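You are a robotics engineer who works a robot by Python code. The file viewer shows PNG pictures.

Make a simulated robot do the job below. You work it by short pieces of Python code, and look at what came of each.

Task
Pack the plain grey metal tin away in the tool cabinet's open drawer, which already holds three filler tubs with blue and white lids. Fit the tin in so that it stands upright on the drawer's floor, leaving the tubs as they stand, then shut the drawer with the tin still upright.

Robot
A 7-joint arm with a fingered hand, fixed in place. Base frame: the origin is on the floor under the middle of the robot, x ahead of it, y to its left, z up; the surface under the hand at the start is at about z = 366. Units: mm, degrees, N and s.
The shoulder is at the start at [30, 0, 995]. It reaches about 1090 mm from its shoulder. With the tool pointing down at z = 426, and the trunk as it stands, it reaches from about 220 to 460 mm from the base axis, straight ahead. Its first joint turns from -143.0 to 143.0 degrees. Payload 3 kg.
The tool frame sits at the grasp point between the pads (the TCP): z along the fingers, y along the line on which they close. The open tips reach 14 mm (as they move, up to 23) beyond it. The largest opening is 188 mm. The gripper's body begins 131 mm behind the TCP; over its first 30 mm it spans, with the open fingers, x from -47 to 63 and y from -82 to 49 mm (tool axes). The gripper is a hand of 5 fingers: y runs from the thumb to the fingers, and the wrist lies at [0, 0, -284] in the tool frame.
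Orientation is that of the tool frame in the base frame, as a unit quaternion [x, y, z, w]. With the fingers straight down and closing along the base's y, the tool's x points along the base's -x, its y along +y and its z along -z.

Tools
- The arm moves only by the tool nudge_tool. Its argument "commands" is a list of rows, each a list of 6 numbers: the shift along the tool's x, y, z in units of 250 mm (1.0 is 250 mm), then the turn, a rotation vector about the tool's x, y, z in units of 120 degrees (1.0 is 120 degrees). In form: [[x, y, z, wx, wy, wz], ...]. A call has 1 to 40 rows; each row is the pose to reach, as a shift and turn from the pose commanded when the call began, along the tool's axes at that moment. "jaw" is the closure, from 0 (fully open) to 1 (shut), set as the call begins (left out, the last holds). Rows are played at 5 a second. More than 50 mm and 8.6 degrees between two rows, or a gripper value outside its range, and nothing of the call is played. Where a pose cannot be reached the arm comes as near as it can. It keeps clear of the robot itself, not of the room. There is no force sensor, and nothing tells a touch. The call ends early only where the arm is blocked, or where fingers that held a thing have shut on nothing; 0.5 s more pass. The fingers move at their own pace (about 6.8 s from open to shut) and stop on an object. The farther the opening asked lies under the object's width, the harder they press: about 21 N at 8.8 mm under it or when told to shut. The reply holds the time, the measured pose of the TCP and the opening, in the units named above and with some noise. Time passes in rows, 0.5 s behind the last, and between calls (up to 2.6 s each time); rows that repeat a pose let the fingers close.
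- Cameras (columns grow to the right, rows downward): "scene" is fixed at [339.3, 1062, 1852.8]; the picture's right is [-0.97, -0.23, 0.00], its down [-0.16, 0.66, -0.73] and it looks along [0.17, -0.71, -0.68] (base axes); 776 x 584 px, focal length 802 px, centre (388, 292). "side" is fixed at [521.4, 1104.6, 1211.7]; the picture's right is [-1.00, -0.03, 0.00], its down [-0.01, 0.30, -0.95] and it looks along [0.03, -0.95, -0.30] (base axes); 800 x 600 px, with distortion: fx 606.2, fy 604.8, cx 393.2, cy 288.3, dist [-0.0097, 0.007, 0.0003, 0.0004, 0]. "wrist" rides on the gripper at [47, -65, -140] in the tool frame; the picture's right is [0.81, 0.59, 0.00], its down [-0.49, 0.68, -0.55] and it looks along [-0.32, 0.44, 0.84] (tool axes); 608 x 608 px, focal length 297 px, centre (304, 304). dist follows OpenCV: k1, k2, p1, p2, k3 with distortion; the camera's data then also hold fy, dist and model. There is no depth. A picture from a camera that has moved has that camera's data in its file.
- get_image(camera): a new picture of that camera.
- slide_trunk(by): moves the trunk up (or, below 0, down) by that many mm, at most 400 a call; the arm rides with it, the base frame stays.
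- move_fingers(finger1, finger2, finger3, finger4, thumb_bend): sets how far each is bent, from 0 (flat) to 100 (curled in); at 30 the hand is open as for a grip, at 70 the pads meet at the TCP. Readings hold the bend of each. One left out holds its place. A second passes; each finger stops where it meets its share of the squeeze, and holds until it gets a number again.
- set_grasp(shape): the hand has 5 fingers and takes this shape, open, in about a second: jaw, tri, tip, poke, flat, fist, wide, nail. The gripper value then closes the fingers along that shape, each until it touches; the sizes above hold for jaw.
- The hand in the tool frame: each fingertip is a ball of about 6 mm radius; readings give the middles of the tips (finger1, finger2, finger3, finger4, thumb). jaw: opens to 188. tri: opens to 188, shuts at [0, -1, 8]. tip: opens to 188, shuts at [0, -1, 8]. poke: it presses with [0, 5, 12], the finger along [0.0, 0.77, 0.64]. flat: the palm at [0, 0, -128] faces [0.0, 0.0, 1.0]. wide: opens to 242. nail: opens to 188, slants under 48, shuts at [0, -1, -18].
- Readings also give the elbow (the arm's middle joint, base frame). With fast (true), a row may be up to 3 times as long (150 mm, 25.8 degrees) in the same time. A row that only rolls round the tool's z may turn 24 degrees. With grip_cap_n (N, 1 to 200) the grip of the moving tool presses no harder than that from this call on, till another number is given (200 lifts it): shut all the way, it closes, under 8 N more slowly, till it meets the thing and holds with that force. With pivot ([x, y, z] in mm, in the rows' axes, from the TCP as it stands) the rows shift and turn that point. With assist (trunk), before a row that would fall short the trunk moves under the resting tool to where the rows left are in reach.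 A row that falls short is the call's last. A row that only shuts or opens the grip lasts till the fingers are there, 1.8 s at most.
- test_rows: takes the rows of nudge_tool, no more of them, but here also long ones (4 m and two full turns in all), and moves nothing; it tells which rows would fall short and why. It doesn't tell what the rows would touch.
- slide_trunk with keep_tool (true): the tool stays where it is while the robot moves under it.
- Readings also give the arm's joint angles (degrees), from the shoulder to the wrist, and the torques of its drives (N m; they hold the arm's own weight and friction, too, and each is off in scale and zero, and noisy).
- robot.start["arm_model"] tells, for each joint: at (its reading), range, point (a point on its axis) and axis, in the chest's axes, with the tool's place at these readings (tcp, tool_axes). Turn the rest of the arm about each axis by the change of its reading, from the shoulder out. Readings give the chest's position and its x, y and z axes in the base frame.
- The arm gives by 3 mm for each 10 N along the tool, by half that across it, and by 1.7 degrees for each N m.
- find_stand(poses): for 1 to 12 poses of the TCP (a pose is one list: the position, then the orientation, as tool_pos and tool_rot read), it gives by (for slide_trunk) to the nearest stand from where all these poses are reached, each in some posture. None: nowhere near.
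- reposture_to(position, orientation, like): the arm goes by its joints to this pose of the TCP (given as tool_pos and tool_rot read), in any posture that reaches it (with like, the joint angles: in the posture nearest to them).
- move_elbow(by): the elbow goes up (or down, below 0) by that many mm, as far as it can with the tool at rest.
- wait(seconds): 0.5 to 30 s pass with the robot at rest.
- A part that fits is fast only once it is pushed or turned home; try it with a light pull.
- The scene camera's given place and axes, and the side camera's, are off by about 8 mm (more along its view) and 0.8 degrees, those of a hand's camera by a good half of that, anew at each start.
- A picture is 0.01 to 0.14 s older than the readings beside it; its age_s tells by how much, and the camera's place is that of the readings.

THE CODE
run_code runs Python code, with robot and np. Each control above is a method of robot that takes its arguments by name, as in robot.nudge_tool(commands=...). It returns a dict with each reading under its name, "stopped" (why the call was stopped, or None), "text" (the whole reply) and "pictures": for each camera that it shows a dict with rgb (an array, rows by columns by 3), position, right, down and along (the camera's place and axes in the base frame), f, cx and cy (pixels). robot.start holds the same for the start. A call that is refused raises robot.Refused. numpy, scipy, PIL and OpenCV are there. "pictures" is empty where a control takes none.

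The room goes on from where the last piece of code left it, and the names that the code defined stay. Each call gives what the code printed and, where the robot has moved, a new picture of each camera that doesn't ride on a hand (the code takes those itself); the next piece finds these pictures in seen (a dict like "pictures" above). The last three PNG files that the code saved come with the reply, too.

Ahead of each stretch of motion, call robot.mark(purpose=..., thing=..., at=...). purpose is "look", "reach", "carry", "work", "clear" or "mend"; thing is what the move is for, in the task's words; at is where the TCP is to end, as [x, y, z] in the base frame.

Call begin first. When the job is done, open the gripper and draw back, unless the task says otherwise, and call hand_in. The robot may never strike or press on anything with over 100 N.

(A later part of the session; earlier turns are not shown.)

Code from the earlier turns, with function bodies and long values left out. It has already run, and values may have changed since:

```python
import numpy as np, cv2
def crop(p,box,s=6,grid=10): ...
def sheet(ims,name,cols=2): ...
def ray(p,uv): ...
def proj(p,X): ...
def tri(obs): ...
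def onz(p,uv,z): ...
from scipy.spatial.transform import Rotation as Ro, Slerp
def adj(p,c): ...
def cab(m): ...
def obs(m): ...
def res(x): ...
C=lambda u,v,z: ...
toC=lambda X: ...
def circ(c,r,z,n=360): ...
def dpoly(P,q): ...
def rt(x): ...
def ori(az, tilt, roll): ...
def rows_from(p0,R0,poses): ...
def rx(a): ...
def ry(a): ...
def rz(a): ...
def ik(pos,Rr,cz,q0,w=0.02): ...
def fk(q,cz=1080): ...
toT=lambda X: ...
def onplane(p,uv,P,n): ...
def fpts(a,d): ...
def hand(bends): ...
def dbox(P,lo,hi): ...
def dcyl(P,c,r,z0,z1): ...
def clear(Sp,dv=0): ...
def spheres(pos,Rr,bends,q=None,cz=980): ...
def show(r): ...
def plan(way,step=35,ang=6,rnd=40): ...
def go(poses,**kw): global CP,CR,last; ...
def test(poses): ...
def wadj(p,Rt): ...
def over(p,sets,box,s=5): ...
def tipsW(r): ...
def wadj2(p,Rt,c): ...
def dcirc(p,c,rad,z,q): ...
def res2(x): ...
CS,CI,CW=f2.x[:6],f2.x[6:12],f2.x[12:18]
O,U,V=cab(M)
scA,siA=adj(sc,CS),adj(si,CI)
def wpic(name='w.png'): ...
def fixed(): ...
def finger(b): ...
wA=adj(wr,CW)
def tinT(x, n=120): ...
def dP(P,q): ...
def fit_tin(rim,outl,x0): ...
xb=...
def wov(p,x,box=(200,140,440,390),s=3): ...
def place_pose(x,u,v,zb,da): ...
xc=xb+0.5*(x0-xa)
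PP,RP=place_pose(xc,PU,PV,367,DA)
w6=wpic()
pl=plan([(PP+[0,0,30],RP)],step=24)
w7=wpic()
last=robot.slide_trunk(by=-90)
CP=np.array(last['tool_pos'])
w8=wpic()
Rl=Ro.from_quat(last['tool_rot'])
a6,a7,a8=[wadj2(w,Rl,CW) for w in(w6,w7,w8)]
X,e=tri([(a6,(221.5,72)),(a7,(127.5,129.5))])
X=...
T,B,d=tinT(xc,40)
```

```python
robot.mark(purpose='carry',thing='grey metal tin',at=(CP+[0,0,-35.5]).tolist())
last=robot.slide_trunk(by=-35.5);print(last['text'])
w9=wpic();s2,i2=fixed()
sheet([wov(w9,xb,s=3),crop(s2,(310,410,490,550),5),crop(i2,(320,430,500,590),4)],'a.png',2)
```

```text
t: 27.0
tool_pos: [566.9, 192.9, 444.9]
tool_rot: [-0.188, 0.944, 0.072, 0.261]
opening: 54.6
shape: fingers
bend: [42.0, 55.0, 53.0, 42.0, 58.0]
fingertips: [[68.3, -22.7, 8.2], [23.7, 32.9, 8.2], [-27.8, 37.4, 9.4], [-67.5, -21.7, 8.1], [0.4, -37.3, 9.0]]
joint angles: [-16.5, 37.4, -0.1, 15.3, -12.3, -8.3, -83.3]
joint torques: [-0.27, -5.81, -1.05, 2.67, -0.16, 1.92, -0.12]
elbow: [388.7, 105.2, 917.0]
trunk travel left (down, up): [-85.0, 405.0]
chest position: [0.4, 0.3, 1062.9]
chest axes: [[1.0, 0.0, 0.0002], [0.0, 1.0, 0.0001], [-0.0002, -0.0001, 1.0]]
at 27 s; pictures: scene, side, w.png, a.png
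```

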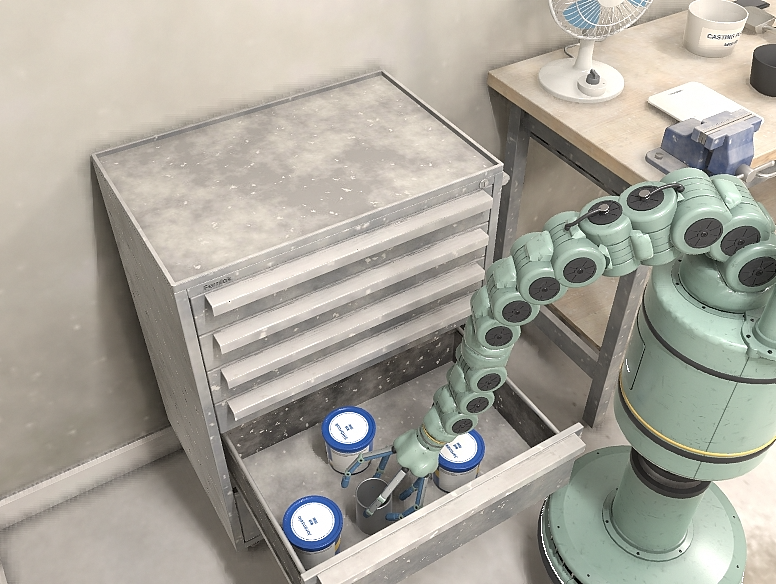

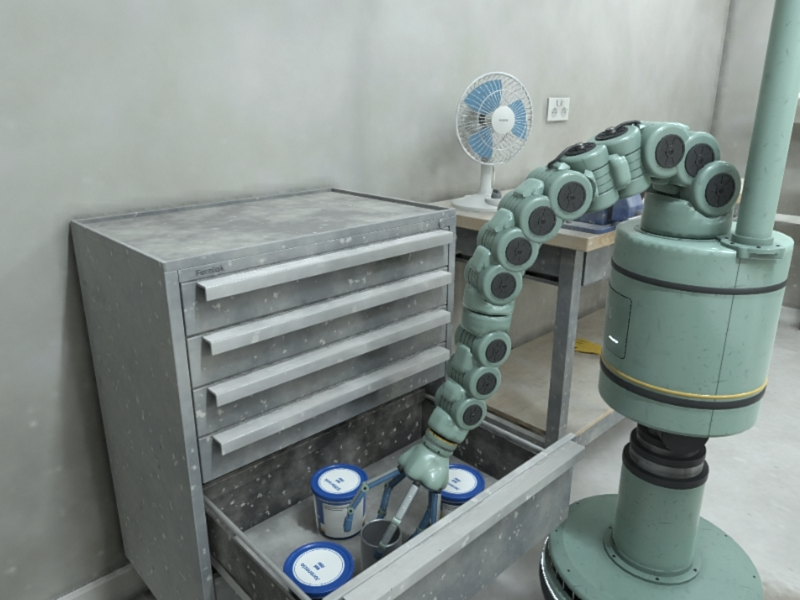

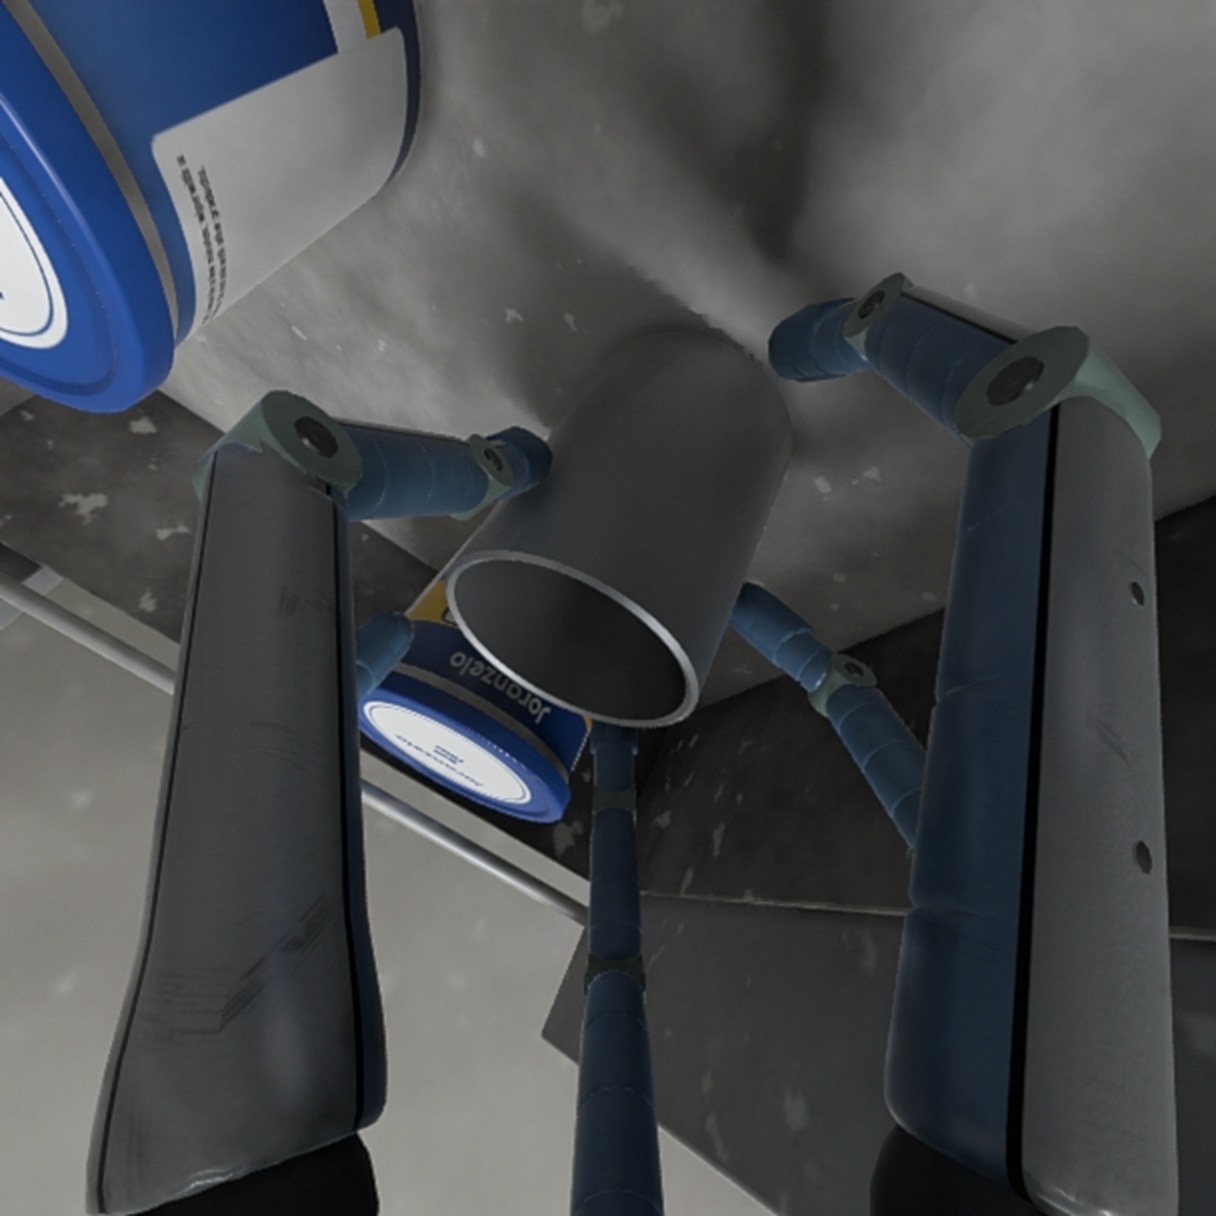

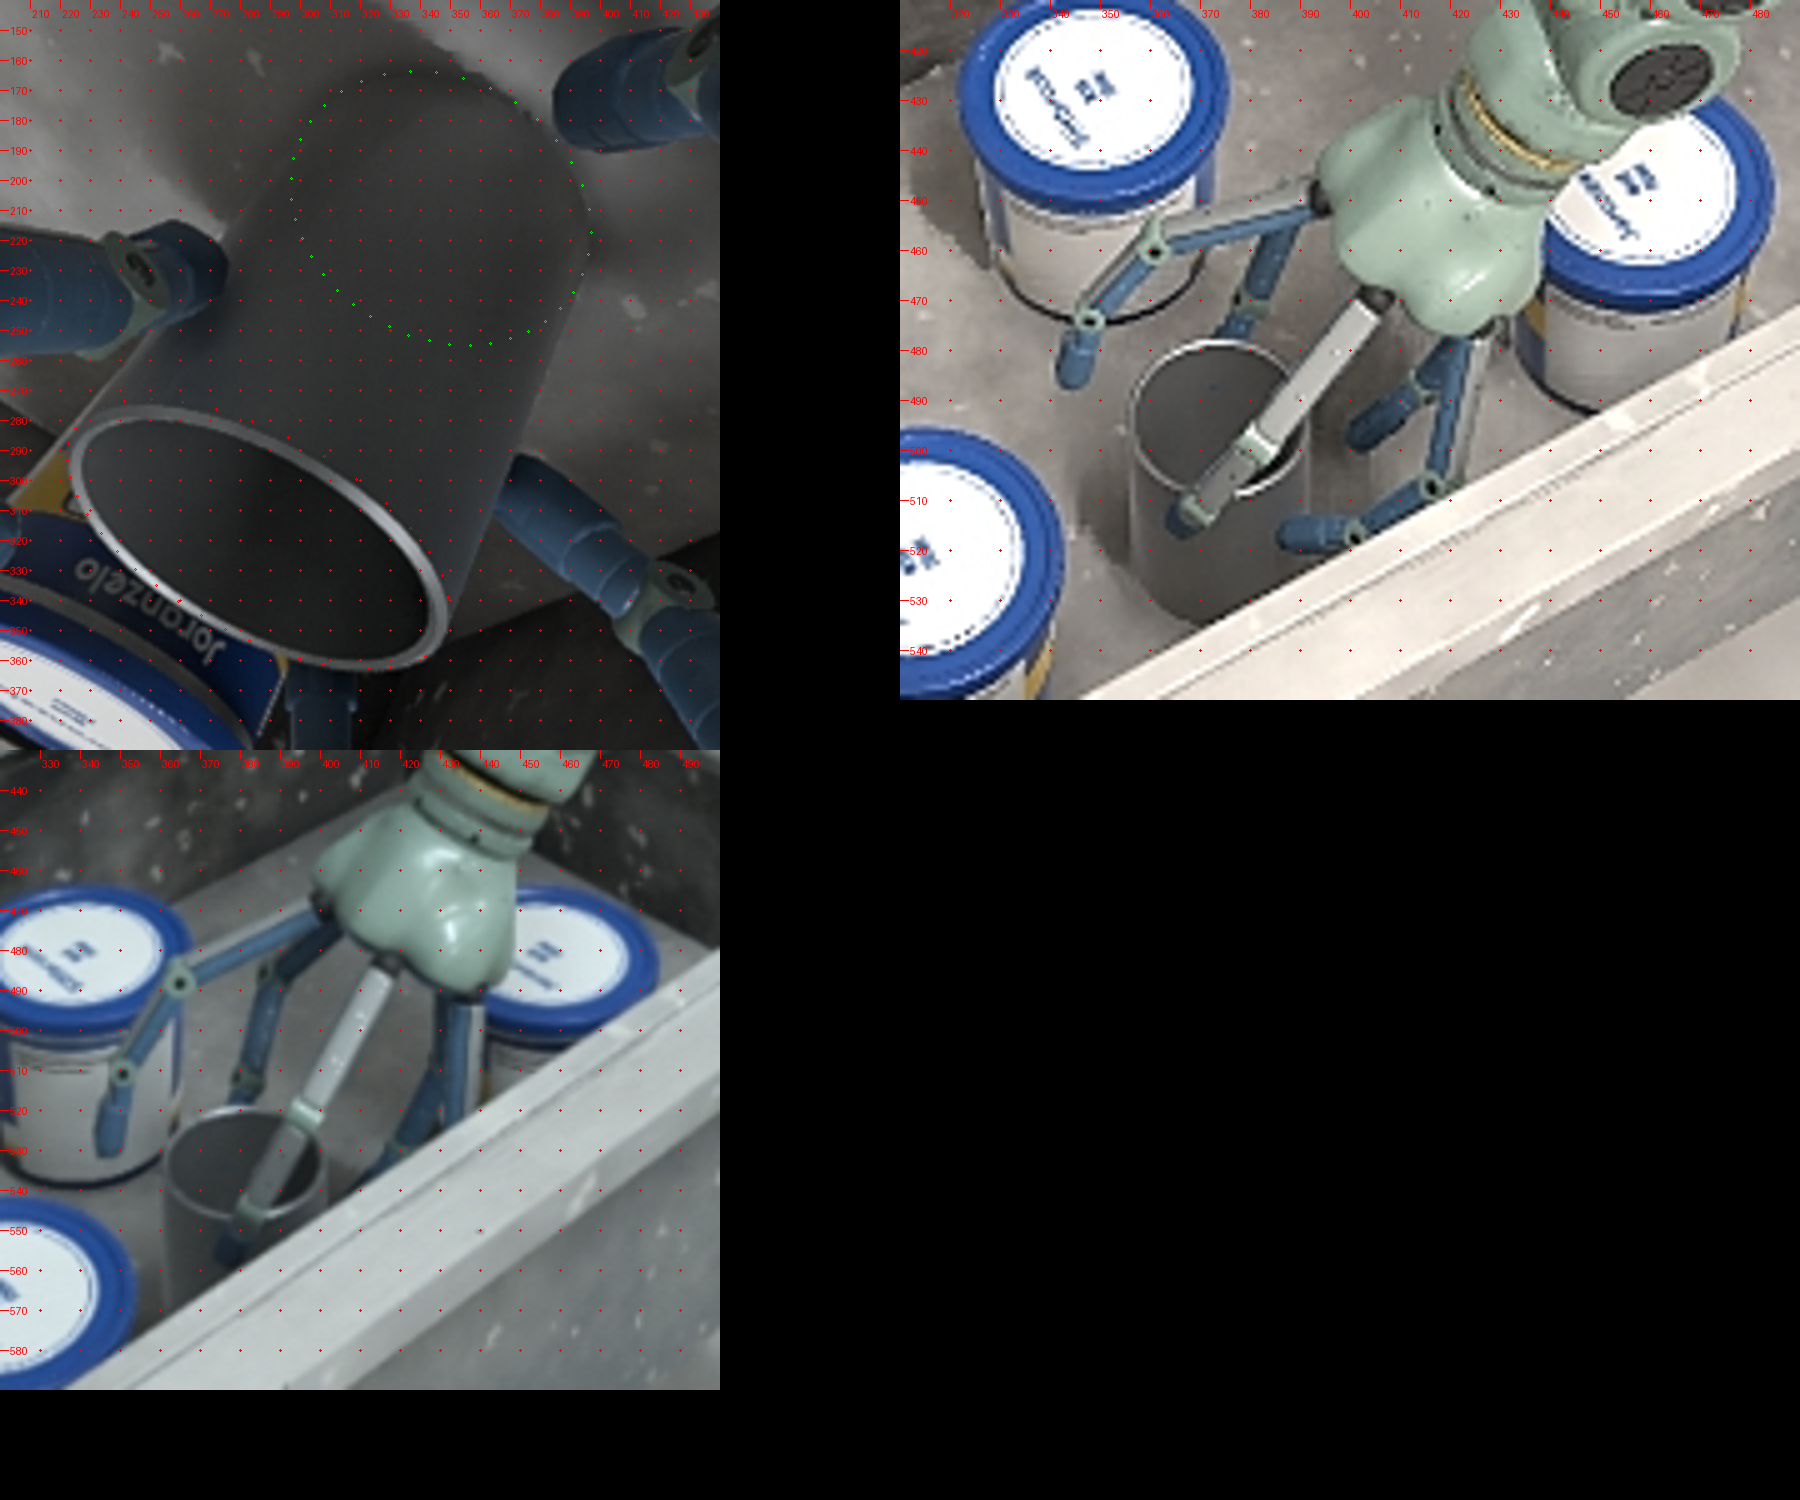

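```python
CP=np.array(last['tool_pos']);CR=RP
robot.mark(purpose='clear',thing='grey metal tin',at=(CP+[0,0,130]).tolist())
last=robot.move_fingers(finger2=45,finger3=45,thumb_bend=46);show(last);CP=np.array(last['tool_pos'])
TINP=CP+CR.apply(xc[:3]);print('tin',TINP,toC(TINP))
for dz in(0,20,50,90,130):
    Sp=spheres(CP+[0,0,dz],CR,last['bend']);print(dz,clear(Sp),(dcyl(Sp[:,:3],TINP,36.4,366,466)-Sp[:,3]).min().round())
cz=last['chest position'][2]
for u in(220,280,340):
  for tilt,az in[(45,-45),(55,-45),(50,-25),(60,-25),(55,-10)]:
    Rr=ori(az,tilt,0);q=np.array(last['joint angles']);o=[]
    for v in(430,230,40):
        q,e=ik(C(u,v,550),Rr,cz,q);o.append((np.round(q).astype(int).tolist(),round(float(e))))
    print(u,tilt,az,o)
w10=wpic()
```

```text
stopped None
  t 28.0
  tool_pos [566.2, 192.6, 442.3]
  tool_rot [-0.188, 0.944, 0.07, 0.261]
  opening 64.5
  bend [42.0, 45.0, 45.0, 42.0, 44.0]
  fingertips [[68.3, -22.7, 8.2], [38.1, 52.9, 7.6], [-38.9, 52.3, 6.5], [-67.5, -21.7, 8.1], [0.0, -62.5, 8.2]]
  joint angles [-16.5, 37.5, 0.0, 15.2, -12.3, -8.3, -83.4]
  joint torques [-0.67, -12.1, -0.57, -2.0, 0.0, -0.7, -0.12]
  chest position [0.6, 0.4, 1062.7]
  err [-0.7 -0.3 -2.6] [-0.2  0.1  0. ]
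tin [570.3 197.  464.2] [244.6 222.6 464.2]
0 {'cab': 139.0, 'hand': 159.0, 'panel': 28.0, 'wl': 152.0, 'wr': 223.0, 'floor': 25.0, 'A': 26.0, 'B': 24.0, 'C': 34.0} 15.0
20 {'cab': 139.0, 'hand': 151.0, 'panel': 28.0, 'wl': 152.0, 'wr': 228.0, 'floor': 45.0, 'A': 26.0, 'B': 24.0, 'C': 34.0} 17.0
50 {'cab': 139.0, 'hand': 134.0, 'panel': 28.0, 'wl': 152.0, 'wr': 238.0, 'floor': 75.0, 'A': 32.0, 'B': 34.0, 'C': 40.0} 17.0
90 {'cab': 139.0, 'hand': 119.0, 'panel': 30.0, 'wl': 158.0, 'wr': 256.0, 'floor': 115.0, 'A': 50.0, 'B': 51.0, 'C': 69.0} 29.0
130 {'cab': 139.0, 'hand': 110.0, 'panel': 37.0, 'wl': 173.0, 'wr': 279.0, 'floor': 155.0, 'A': 83.0, 'B': 78.0, 'C': 105.0} 62.0
220 45 -45 [([-63, 37, -2, 6, 135, -23, -133], 32), ([-43, 37, -2, 7, 122, -19, -138], 17), ([-23, 37, -1, 7, 113, -15, -149], 37)]
220 55 -45 [([-66, 37, -2, 7, 129, -24, -127], 59), ([-46, 37, -2, 9, 113, -20, -127], 41), ([-26, 37, -2, 8, 99, -16, -133], 54)]
220 50 -25 [([-67, 37, -2, 10, 116, -20, -125], 9), ([-54, 36, 4, 13, 90, -15, -117], 0), ([-21, 37, -1, 10, 75, -12, -126], 9)]
220 60 -25 [([-70, 37, -2, 11, 110, -21, -117], 37), ([-47, 37, -2, 13, 84, -19, -108], 21), ([-23, 37, -2, 12, 62, -16, -110], 31)]
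220 55 -10 [([-65, 37, -5, 14, 93, -19, -108], 0), ([-41, 36, -3, 17, 58, -18, -94], 0), ([-17, 37, -1, 14, 35, -14, -101], 3)]
280 45 -45 [([-66, 37, -2, 8, 135, -23, -127], 5), ([-53, 36, 4, 11, 117, -16, -128], 0), ([-22, 37, -1, 8, 106, -15, -140], 7)]
280 55 -45 [([-69, 37, -2, 9, 130, -24, -120], 35), ([-47, 37, -2, 11, 110, -20, -118], 17), ([-25, 37, -2, 10, 93, -17, -124], 28)]
280 50 -25 [([-61, 36, -8, 13, 113, -20, -110], 0), ([-36, 35, -8, 18, 81, -18, -97], 0), ([-16, 36, -3, 15, 59, -14, -107], 0)]
280 60 -25 [([-74, 37, -2, 13, 111, -21, -108], 21), ([-48, 37, -3, 16, 80, -20, -95], 6), ([-21, 37, -2, 15, 54, -18, -99], 13)]
280 55 -10 [([-70, 36, -5, 18, 90, -19, -92], 0), ([-42, 35, -3, 21, 52, -21, -80], 0), ([-17, 36, 2, 18, 23, -18, -89], 0)]
340 45 -45 [([-56, 35, -10, 12, 132, -22, -111], 0), ([-34, 34, -9, 17, 106, -17, -105], 0), ([-16, 35, -4, 14, 90, -14, -120], 0)]
340 55 -45 [([-73, 37, -2, 11, 131, -23, -113], 15), ([-58, 37, 3, 14, 107, -19, -108], 0), ([-23, 37, -2, 13, 85, -17, -112], 6)]
340 50 -25 [([-72, 35, -4, 18, 109, -18, -96], 0), ([-42, 34, -4, 22, 69, -18, -79], 0), ([-17, 34, 0, 19, 43, -17, -90], 0)]
340 60 -25 [([-79, 37, -2, 15, 112, -21, -98], 9), ([-53, 37, -1, 19, 75, -21, -81], 0), ([-19, 37, -2, 18, 46, -21, -88], 1)]
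340 55 -10 [([-77, 35, -3, 21, 88, -19, -79], 0), ([-45, 35, -1, 25, 47, -24, -69], 0), ([-15, 35, 4, 22, 14, -22, -84], 0)]
at 28 s; pictures: scene, side, w.png
```

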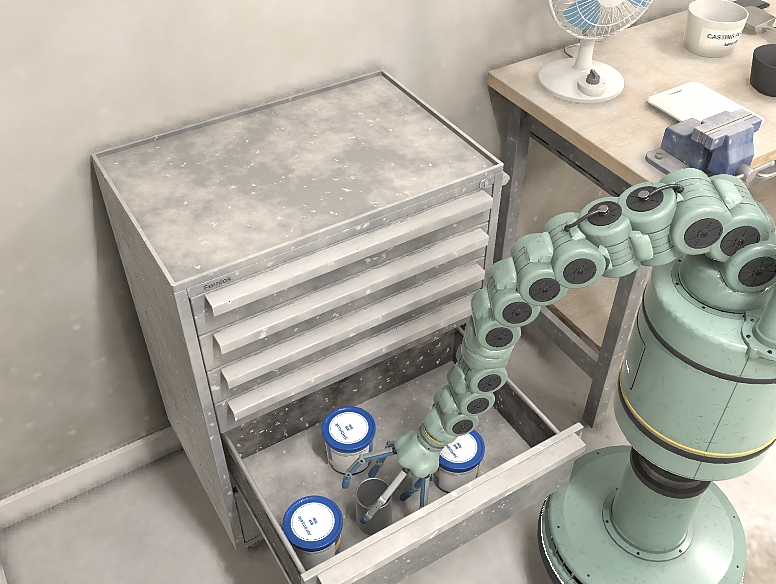

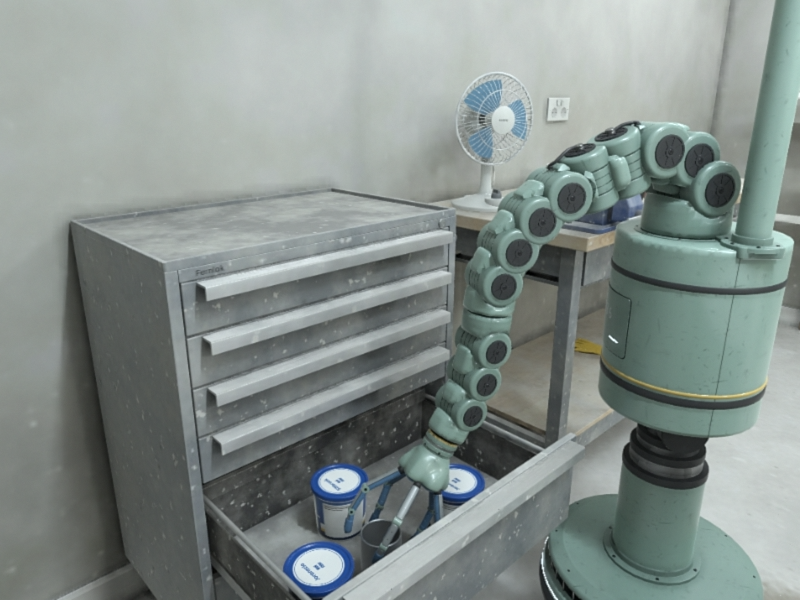

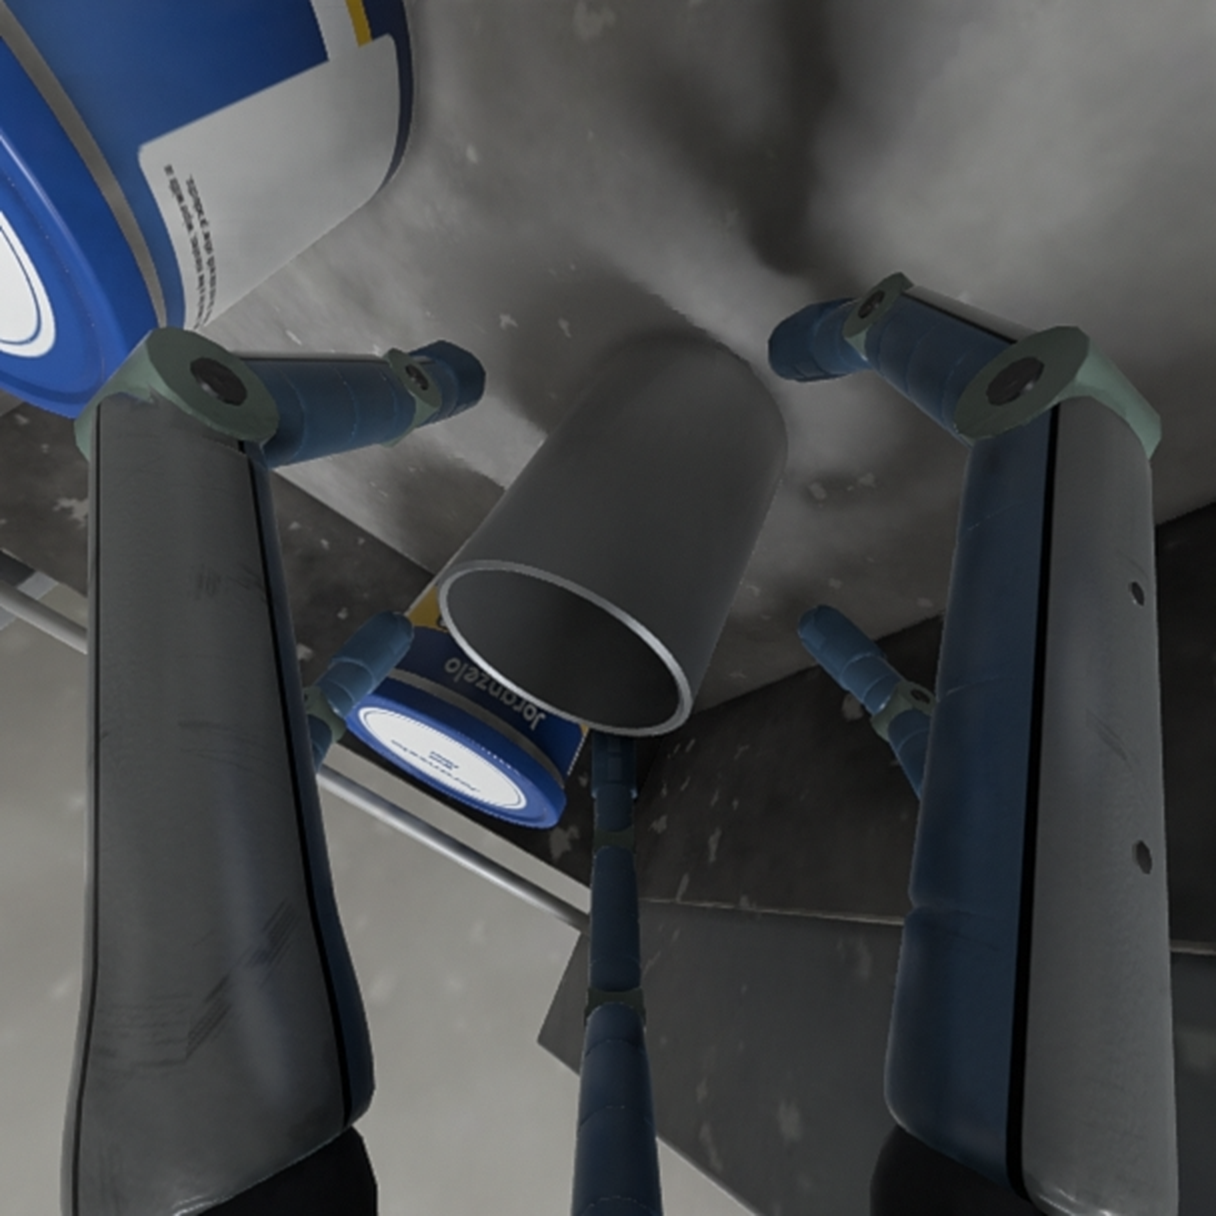

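```python
UP=360;RS=ori(-28,52,-28)
W1=CP+[0,0,150];W2=C(265,250,665);W3=C(345,440,650);W4=C(UP,440,550);W5=C(UP,48,550)
sl=Slerp([0,1],Ro.concatenate([CR,RS]))
way=[(W2,sl(.15)),(W3,sl(.75)),(W4,RS)]
ok=test(plan([(W1,CR)]+way+[(W5,RS)],step=40,ang=7))
if ok:
    robot.mark(purpose='clear',thing='grey metal tin',at=W1.tolist())
    go(plan([(W1,CR)],step=40))
    pl=plan(way,step=28,ang=6);mn=[]
    for k,(pos,Rr) in enumerate(pl):
        b=min(70,42+max(0,k-2)*1.1);c=clear(spheres(pos,Rr,[b]*5));mn.append(min(c.values()))
    print(mn)
    if min(mn)>12 and np.linalg.norm(np.array(last['tool_pos'])-CP)<6:
        robot.mark(purpose='reach',thing='drawer',at=C(UP,409,550).tolist())
        go(pl,jaw=1.0)
    w11=wpic()
```

```text
26 would fall short: row 13 (row 13: the arm would meet the robot's body; short by 20.0 mm and 3.0 degrees; another posture of the arm reaches the last pose; with assist the robot looks for a place from which the rows are in reach)
fingertips at the last pose, as now bent (base frame): [[568.0, -42.0, 506.0], [601.0, 31.0, 499.0], [654.0, 44.0, 553.0], [663.0, -20.0, 600.0], [609.0, -69.0, 569.0]]
at 28 s; pictures: scene, side
```

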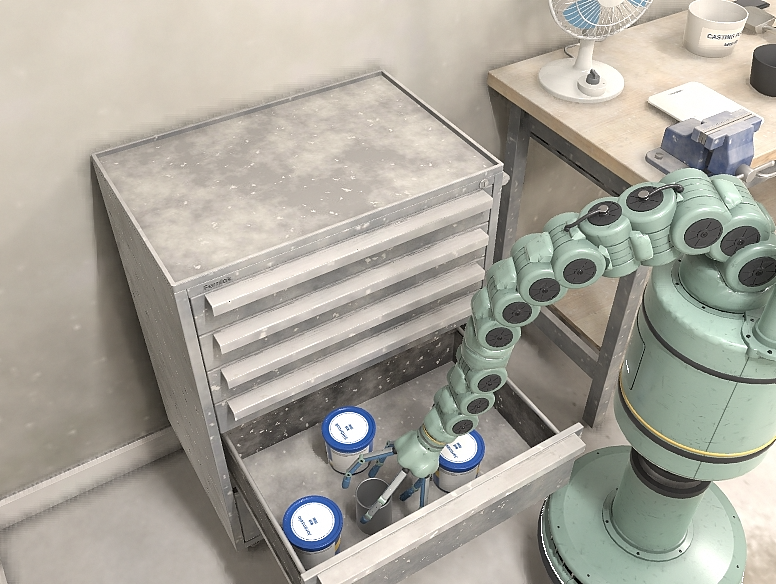

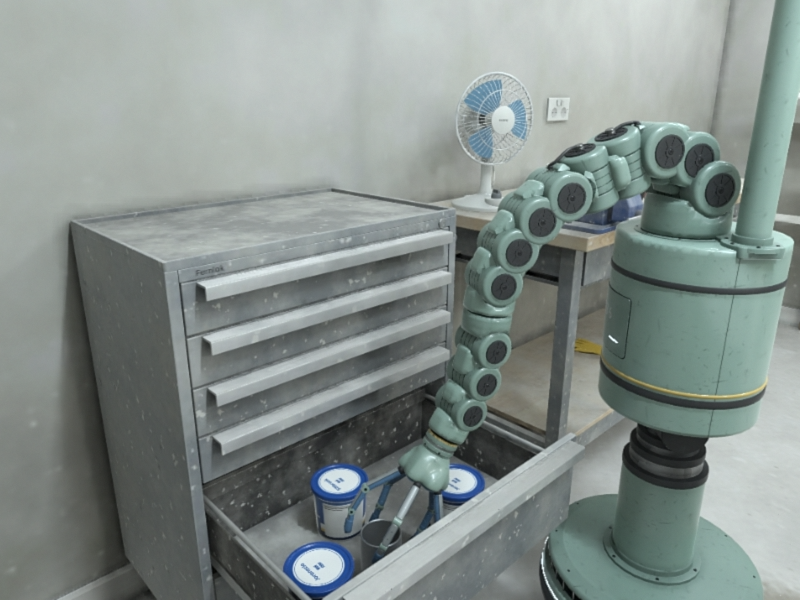

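```python
def mk(UP,tilt,az):
    dv=ori(az,tilt,0).inv().apply(-V);roll=np.degrees(np.arctan2(dv[1],dv[0]))%360-234
    RS=ori(az,tilt,roll);sl=Slerp([0,1],Ro.concatenate([CR,RS]))
    return RS,[(C(255,250,665),sl(.15)),(C(UP-12,437,650),sl(.75)),(C(UP,437,550),RS)],C(UP,45,550),roll
for UP in(290,320,345):
  for tilt,az in[(42,-30),(46,-28),(50,-25),(45,-38)]:
    RS,way,W5,roll=mk(UP,tilt,az)
    t=robot.test_rows(commands=rows_from(CP,CR,plan([(W1,CR)]+way+[(W5,RS)],step=32,ang=7)))['text']
    q,e=ik(W5,RS,cz,np.array([-17,34,0,19,50,-17,-120.]));q1,e1=ik(way[-1][0],RS,cz,np.array([-70,34,0,19,110,-17,-120.]))
    print(UP,tilt,az,round(roll),t.split('\n')[0][:120],q1,q,clear(spheres(W5+6*V,RS,[70]*5,q,cz),-357.6)['hand'])
```

```text
290 42 -30 -34 every row is in reach [ -68.4   33.8   -1.4   15.   118.4  -16.3 -148.7] [ -20.5   34.2    0.5   14.6   71.9  -10.7 -152. ] 11.0
290 46 -28 -30 every row is in reach [ -70.6   34.7   -1.5   14.4  116.1  -17.5 -142.7] [ -21.    34.7    0.2   15.2   62.9  -12.4 -139.2] 14.0
290 50 -25 -25 every row is in reach [ -73.    35.6   -1.5   14.2  112.6  -18.5 -134.1] [ -20.1   35.2   -0.7   15.9   54.5  -14.5 -126.2] 16.0
290 45 -38 -44 every row is in reach [ -67.2   35.9   -2.6   10.8  128.8  -20.4 -165.3] [ -20.7   35.8   -1.7   11.8   90.   -13.2 -171.7] 16.0
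320 42 -30 -34 every row is in reach [ -70.4   33.    -1.2   17.3  114.3  -15.4 -140.2] [ -19.3   33.3    0.9   17.    59.8  -11.5 -139.7] 11.0
320 46 -28 -30 every row is in reach [ -72.5   34.    -1.5   16.7  113.   -16.7 -134.6] [ -19.    33.9   -0.1   17.6   53.8  -13.6 -129.5] 14.0
320 50 -25 -25 every row is in reach [ -74.8   34.9   -1.7   16.3  110.3  -17.9 -126.4] [ -17.8   34.5   -1.2   18.2   47.8  -15.9 -118.6] 16.0
320 45 -38 -44 every row is in reach [ -69.3   34.8   -2.2   13.5  126.6  -18.9 -157.9] [ -22.1   34.7    0.    14.6   78.6  -12.9 -158.9] 16.0
345 42 -30 -34 every row is in reach [ -71.8   32.5   -1.4   19.   111.   -14.8 -133. ] [ -17.1   32.7    0.4   18.9   52.1  -12.5 -131.8] 11.0
345 46 -28 -30 every row is in reach [ -73.9   33.5   -1.8   18.3  110.7  -16.2 -128. ] [ -16.8   33.4   -0.5   19.3   47.9  -14.8 -123.2] 14.0
345 50 -25 -25 every row is in reach [ -76.1   34.5   -2.1   17.9  108.8  -17.5 -120.2] [ -15.7   34.1   -1.6   19.8   43.3  -17.2 -113.7] 16.0
345 45 -38 -44 every row is in reach [ -71.2   34.1   -2.    15.5  124.7  -17.8 -152. ] [ -22.    33.9    0.9   16.6   69.7  -13.2 -149.5] 16.0
at 28 s; pictures: scene, side
```

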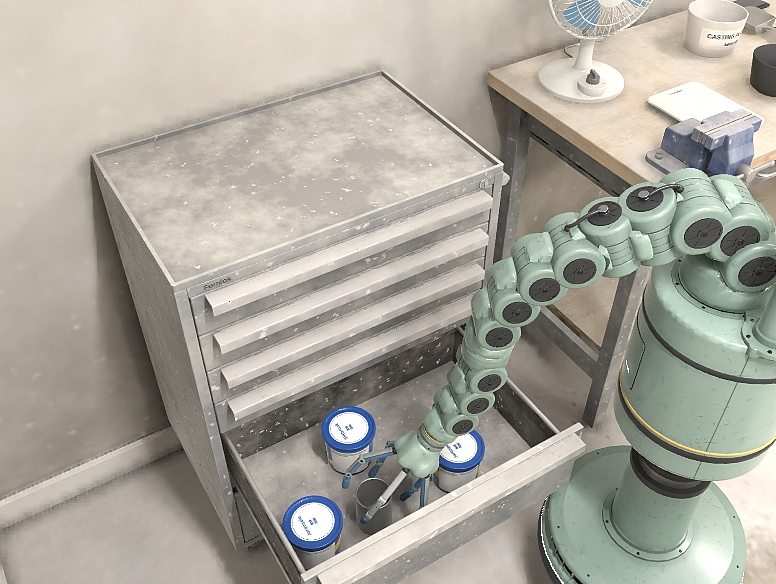

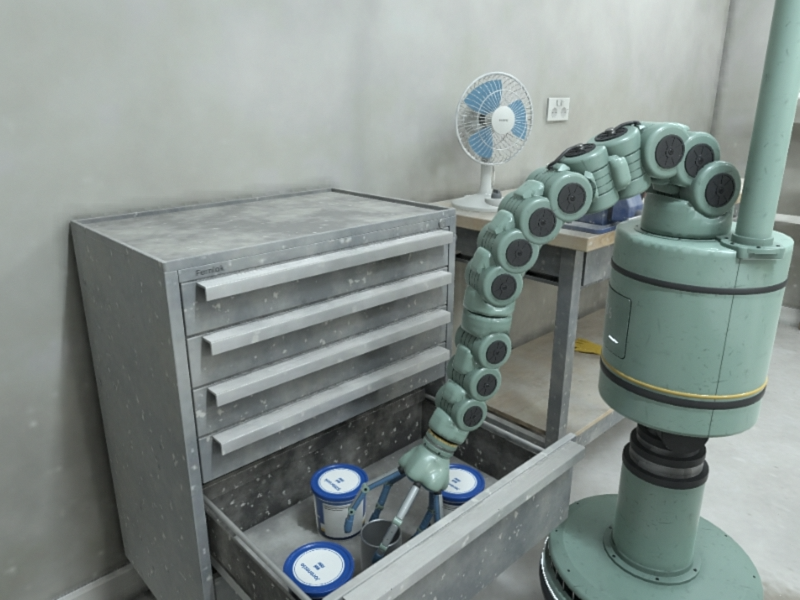

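```python
UP=325;RS,way,W5,roll=mk(UP,48,-27)
q=np.array(last['joint angles']);AP=[]
for pos,Rr in plan([(W1,CR)]+way,step=32,ang=7):
    q,e=ik(pos,Rr,cz,q);AP.append(fk(q,cz)[2])
print(AP[-1]);A=np.vstack(AP[-6:]);A=np.vstack([A+d for d in([-60,0,0],[0,60,0],[-42,42,0],[0,0,-60])])
sheet([over(wA,[(A[(A-wA['position'])@wA['along']>50],2,'red')],(304,0,608,400),3),over(siA,[(A,2,'red')],(500,200,800,600),3)],'a.png')
```

```text
[[  30.     0.  1062.7]
 [  36.3   33.7 1112.7]
 [  46.7   89.2 1134.5]
 [  57.6  147.2 1120.6]
 [  70.6  204.7 1106.6]
 [  85.8  261.7 1092.7]
 [  99.6  312.4 1062.5]
 [ 110.9  352.6 1018.5]
 [ 118.8  378.8  964.5]
 [ 122.5  389.   904.9]
 [ 125.9  398.6  849.3]
 [ 143.6  398.2  791.3]
 [ 173.8  387.4  739.9]
 [ 213.9  366.9  699.4]]
at 28 s; pictures: a.png
```

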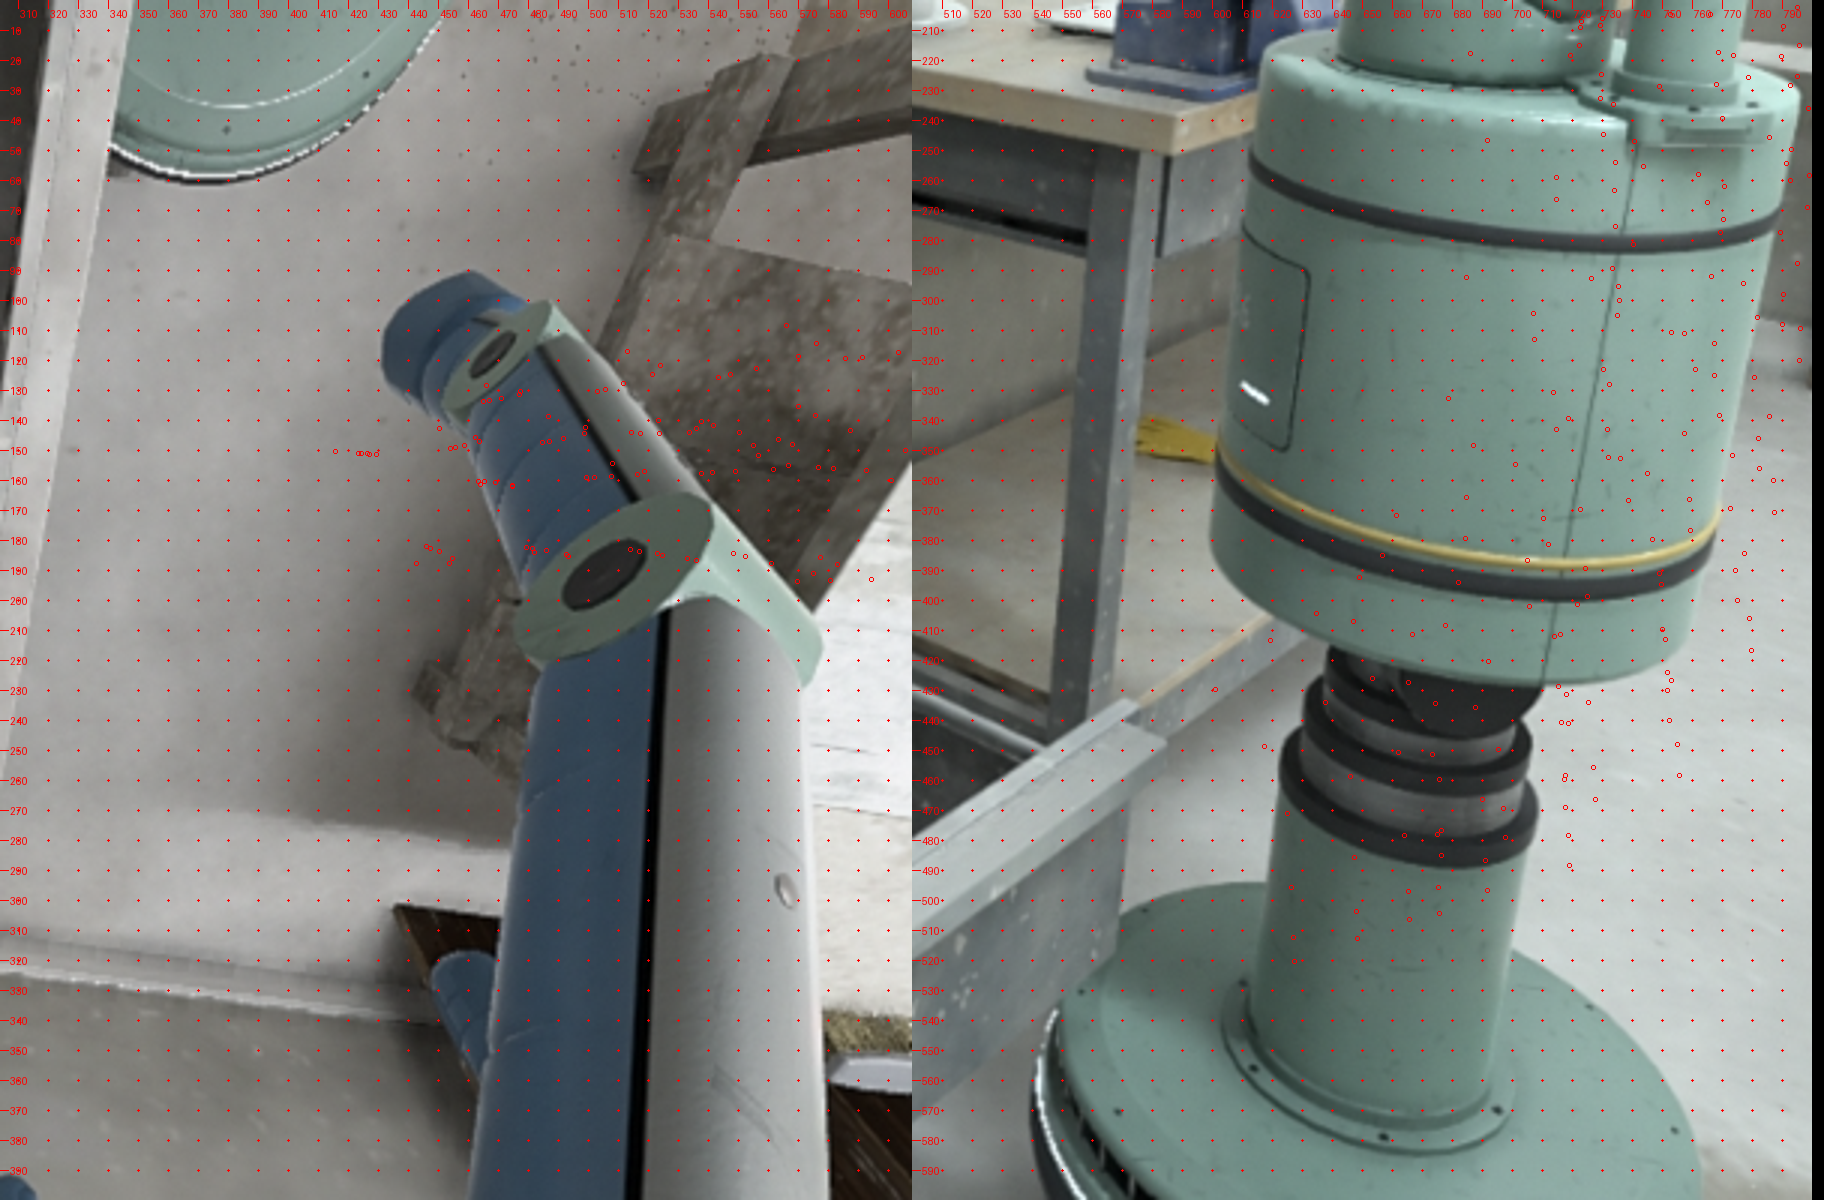

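```python
robot.mark(purpose='clear',thing='grey metal tin',at=W1.tolist())
go(plan([(W1,CR)],step=40))
pl=plan(way,step=27,ang=5.5);mn=[]
for k,(pos,Rr) in enumerate(pl):
    b=min(70,42+max(0,k-2)*1.1);c=clear(spheres(pos,Rr,[b]*5));mn.append(min(c.values()))
print(mn)
if min(mn)>12 and np.linalg.norm(np.array(last['tool_pos'])-CP)<6 and test(pl):
    robot.mark(purpose='reach',thing='drawer',at=way[-1][0].tolist())
    go(pl,jaw=1.0)
w11=wpic()
```

```text
stopped None
  t 29.7
  tool_pos [568.6, 192.0, 591.6]
  tool_rot [-0.187, 0.945, 0.07, 0.261]
  opening 64.4
  bend [42.0, 45.0, 45.0, 42.0, 44.0]
  fingertips [[68.3, -22.7, 8.2], [38.1, 52.9, 7.6], [-38.9, 52.3, 6.5], [-67.5, -21.7, 8.1], [0.0, -62.5, 8.2]]
  joint angles [-18.0, 27.3, 1.5, 24.2, -11.2, -10.0, -86.3]
  joint torques [0.0, -13.0, -0.83, -1.19, -0.13, -0.55, -0.06]
  chest position [0.6, 0.4, 1062.7]
  err [ 2.4 -0.6 -0.7] [-0.2  0.2 -0.1]
[45.0, 50.0, 57.0, 63.0, 63.0, 61.0, 56.0, 53.0, 53.0, 53.0, 54.0, 50.0, 42.0, 20.0, 8.0, 9.0]
at 30 s; pictures: scene, side, w.png
```

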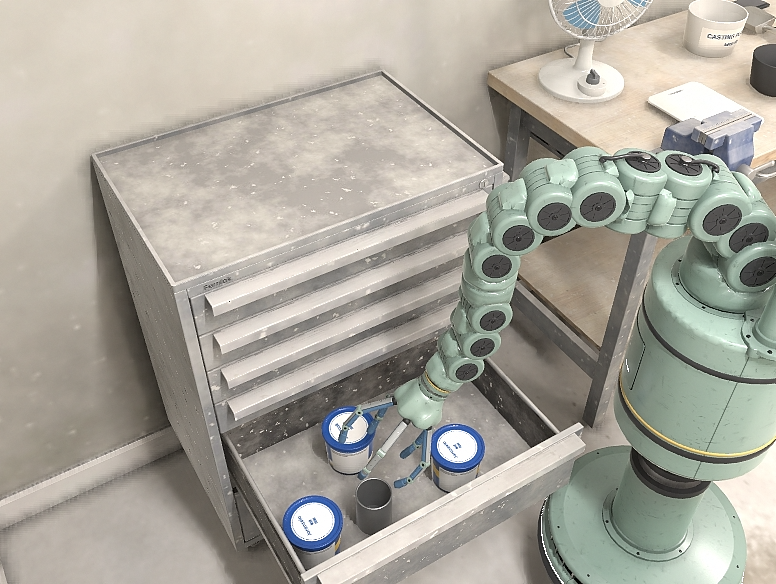

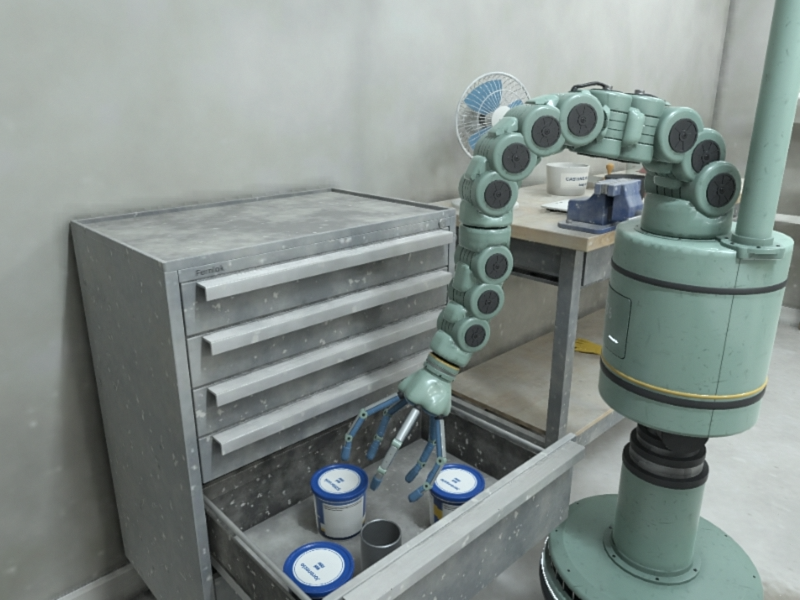

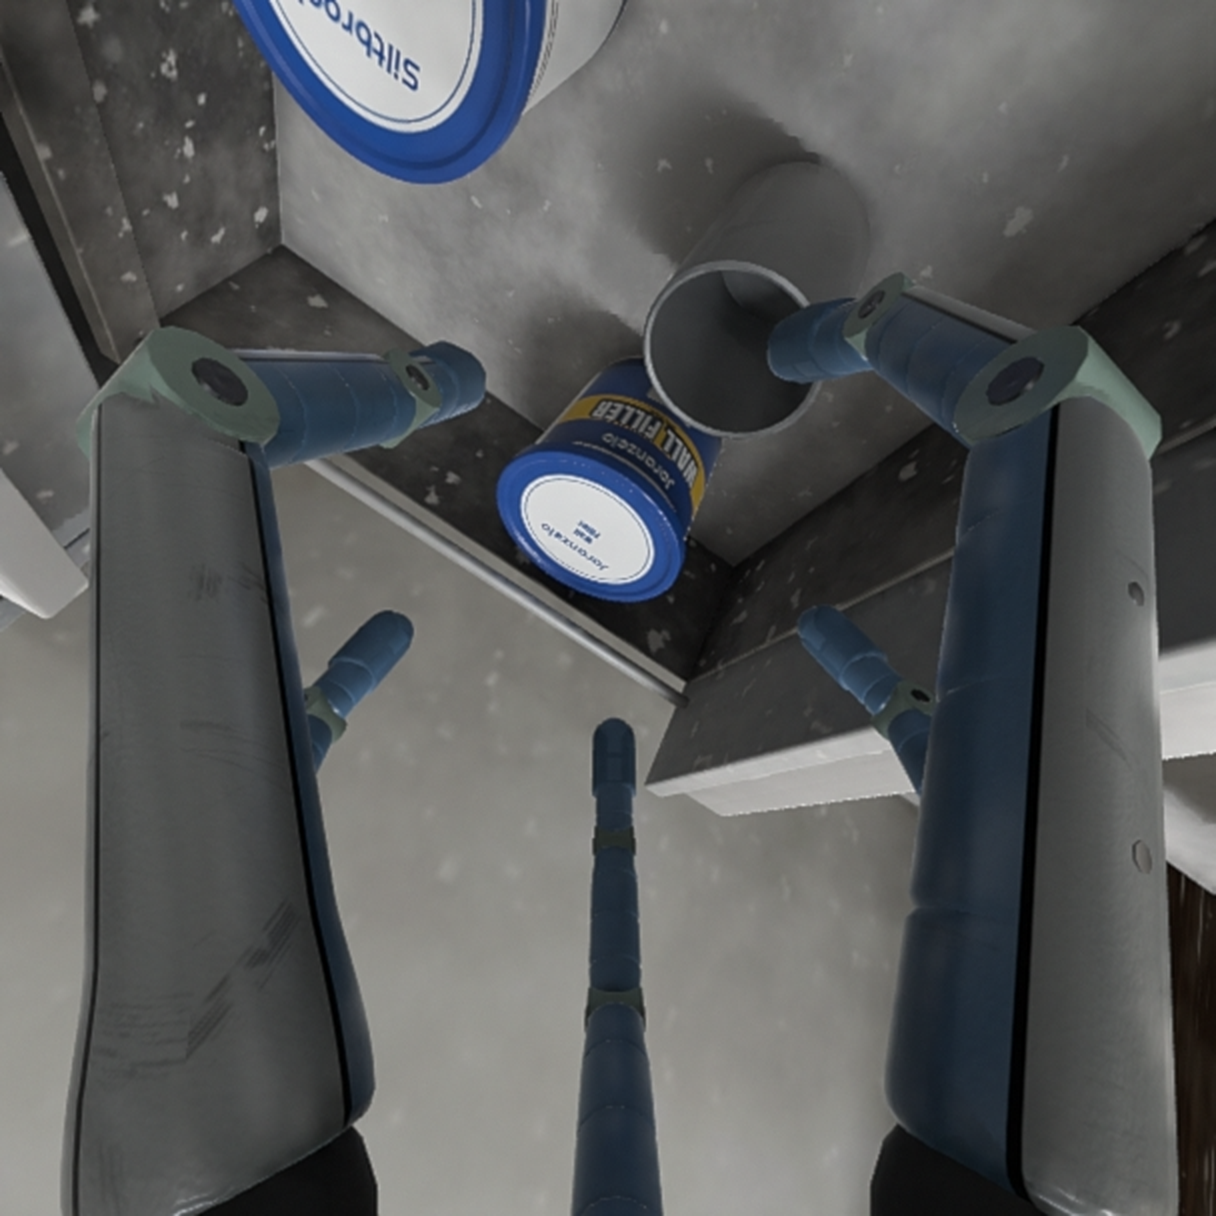

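```python
sl=Slerp([0,1],Ro.concatenate([CR,RS]))
way=[(C(265,290,640),sl(.25)),(C(UP-8,435,625),sl(.8)),(C(UP,435,549),RS)]
pl=plan(way,step=17,ang=3.4);mn=[]
for k,(pos,Rr) in enumerate(pl):
    b=min(70,42+max(0,k-1)*1.1);c=clear(spheres(pos,Rr,[b]*5));mn.append(min(c.values()))
print(mn)
if min(mn)>12 and test(pl):
    robot.mark(purpose='reach',thing='drawer',at=way[-1][0].tolist())
    go(pl,jaw=1.0)
w11=wpic();s2,i2=fixed()
st=[(np.array([C(u,392.7,z) for u in range(200,460,20) for z in(556.6,534)]),1,'red'),(tipsW(last),3,'yellow')]
sheet([over(s2,st,(400,440,600,584),4),over(i2,st,(420,440,620,600),4)],'a.png')
print(np.array([toC(t) for t in tipsW(last)]))
```

```text
[40.0, 37.0, 34.0, 32.0, 33.0, 35.0, 38.0, 38.0, 35.0, 34.0, 34.0, 33.0, 34.0, 36.0, 37.0, 38.0, 36.0, 24.0, 14.0, 14.0, 16.0]
21 every row is in reach
fingertips at the last pose, as now bent (base frame): [[316.0, 256.0, 508.0], [347.0, 330.0, 501.0], [404.0, 343.0, 552.0], [417.0, 277.0, 596.0], [362.0, 228.0, 566.0]]
stopped None
  t 34.4
  tool_pos [364.0, 291.1, 550.4]
  tool_rot [-0.01, 0.914, -0.187, 0.36]
  opening 0.1
  bend [69.0, 69.0, 69.0, 69.0, 70.0]
  fingertips [[7.8, -3.4, 8.1], [4.6, 5.5, 9.5], [-3.7, 5.8, 9.1], [-8.1, -2.2, 9.2], [-0.6, -5.3, 9.3]]
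  joint angles [-82.6, 34.4, 4.6, 16.7, 110.0, -16.2, -132.1]
  joint torques [-0.94, -11.94, 0.02, -1.46, -0.3, -0.84, -0.12]
  chest position [0.6, 0.4, 1062.7]
  err [0.9 0.9 1.4] [0.1 0.1 0.1]
[[329.3 430.6 541. ]
 [320.4 433.4 539.1]
 [315.  430.4 544.7]
 [318.1 423.9 550.3]
 [325.2 425.2 546.4]]
at 34 s; pictures: scene, side, w.png, a.png
```

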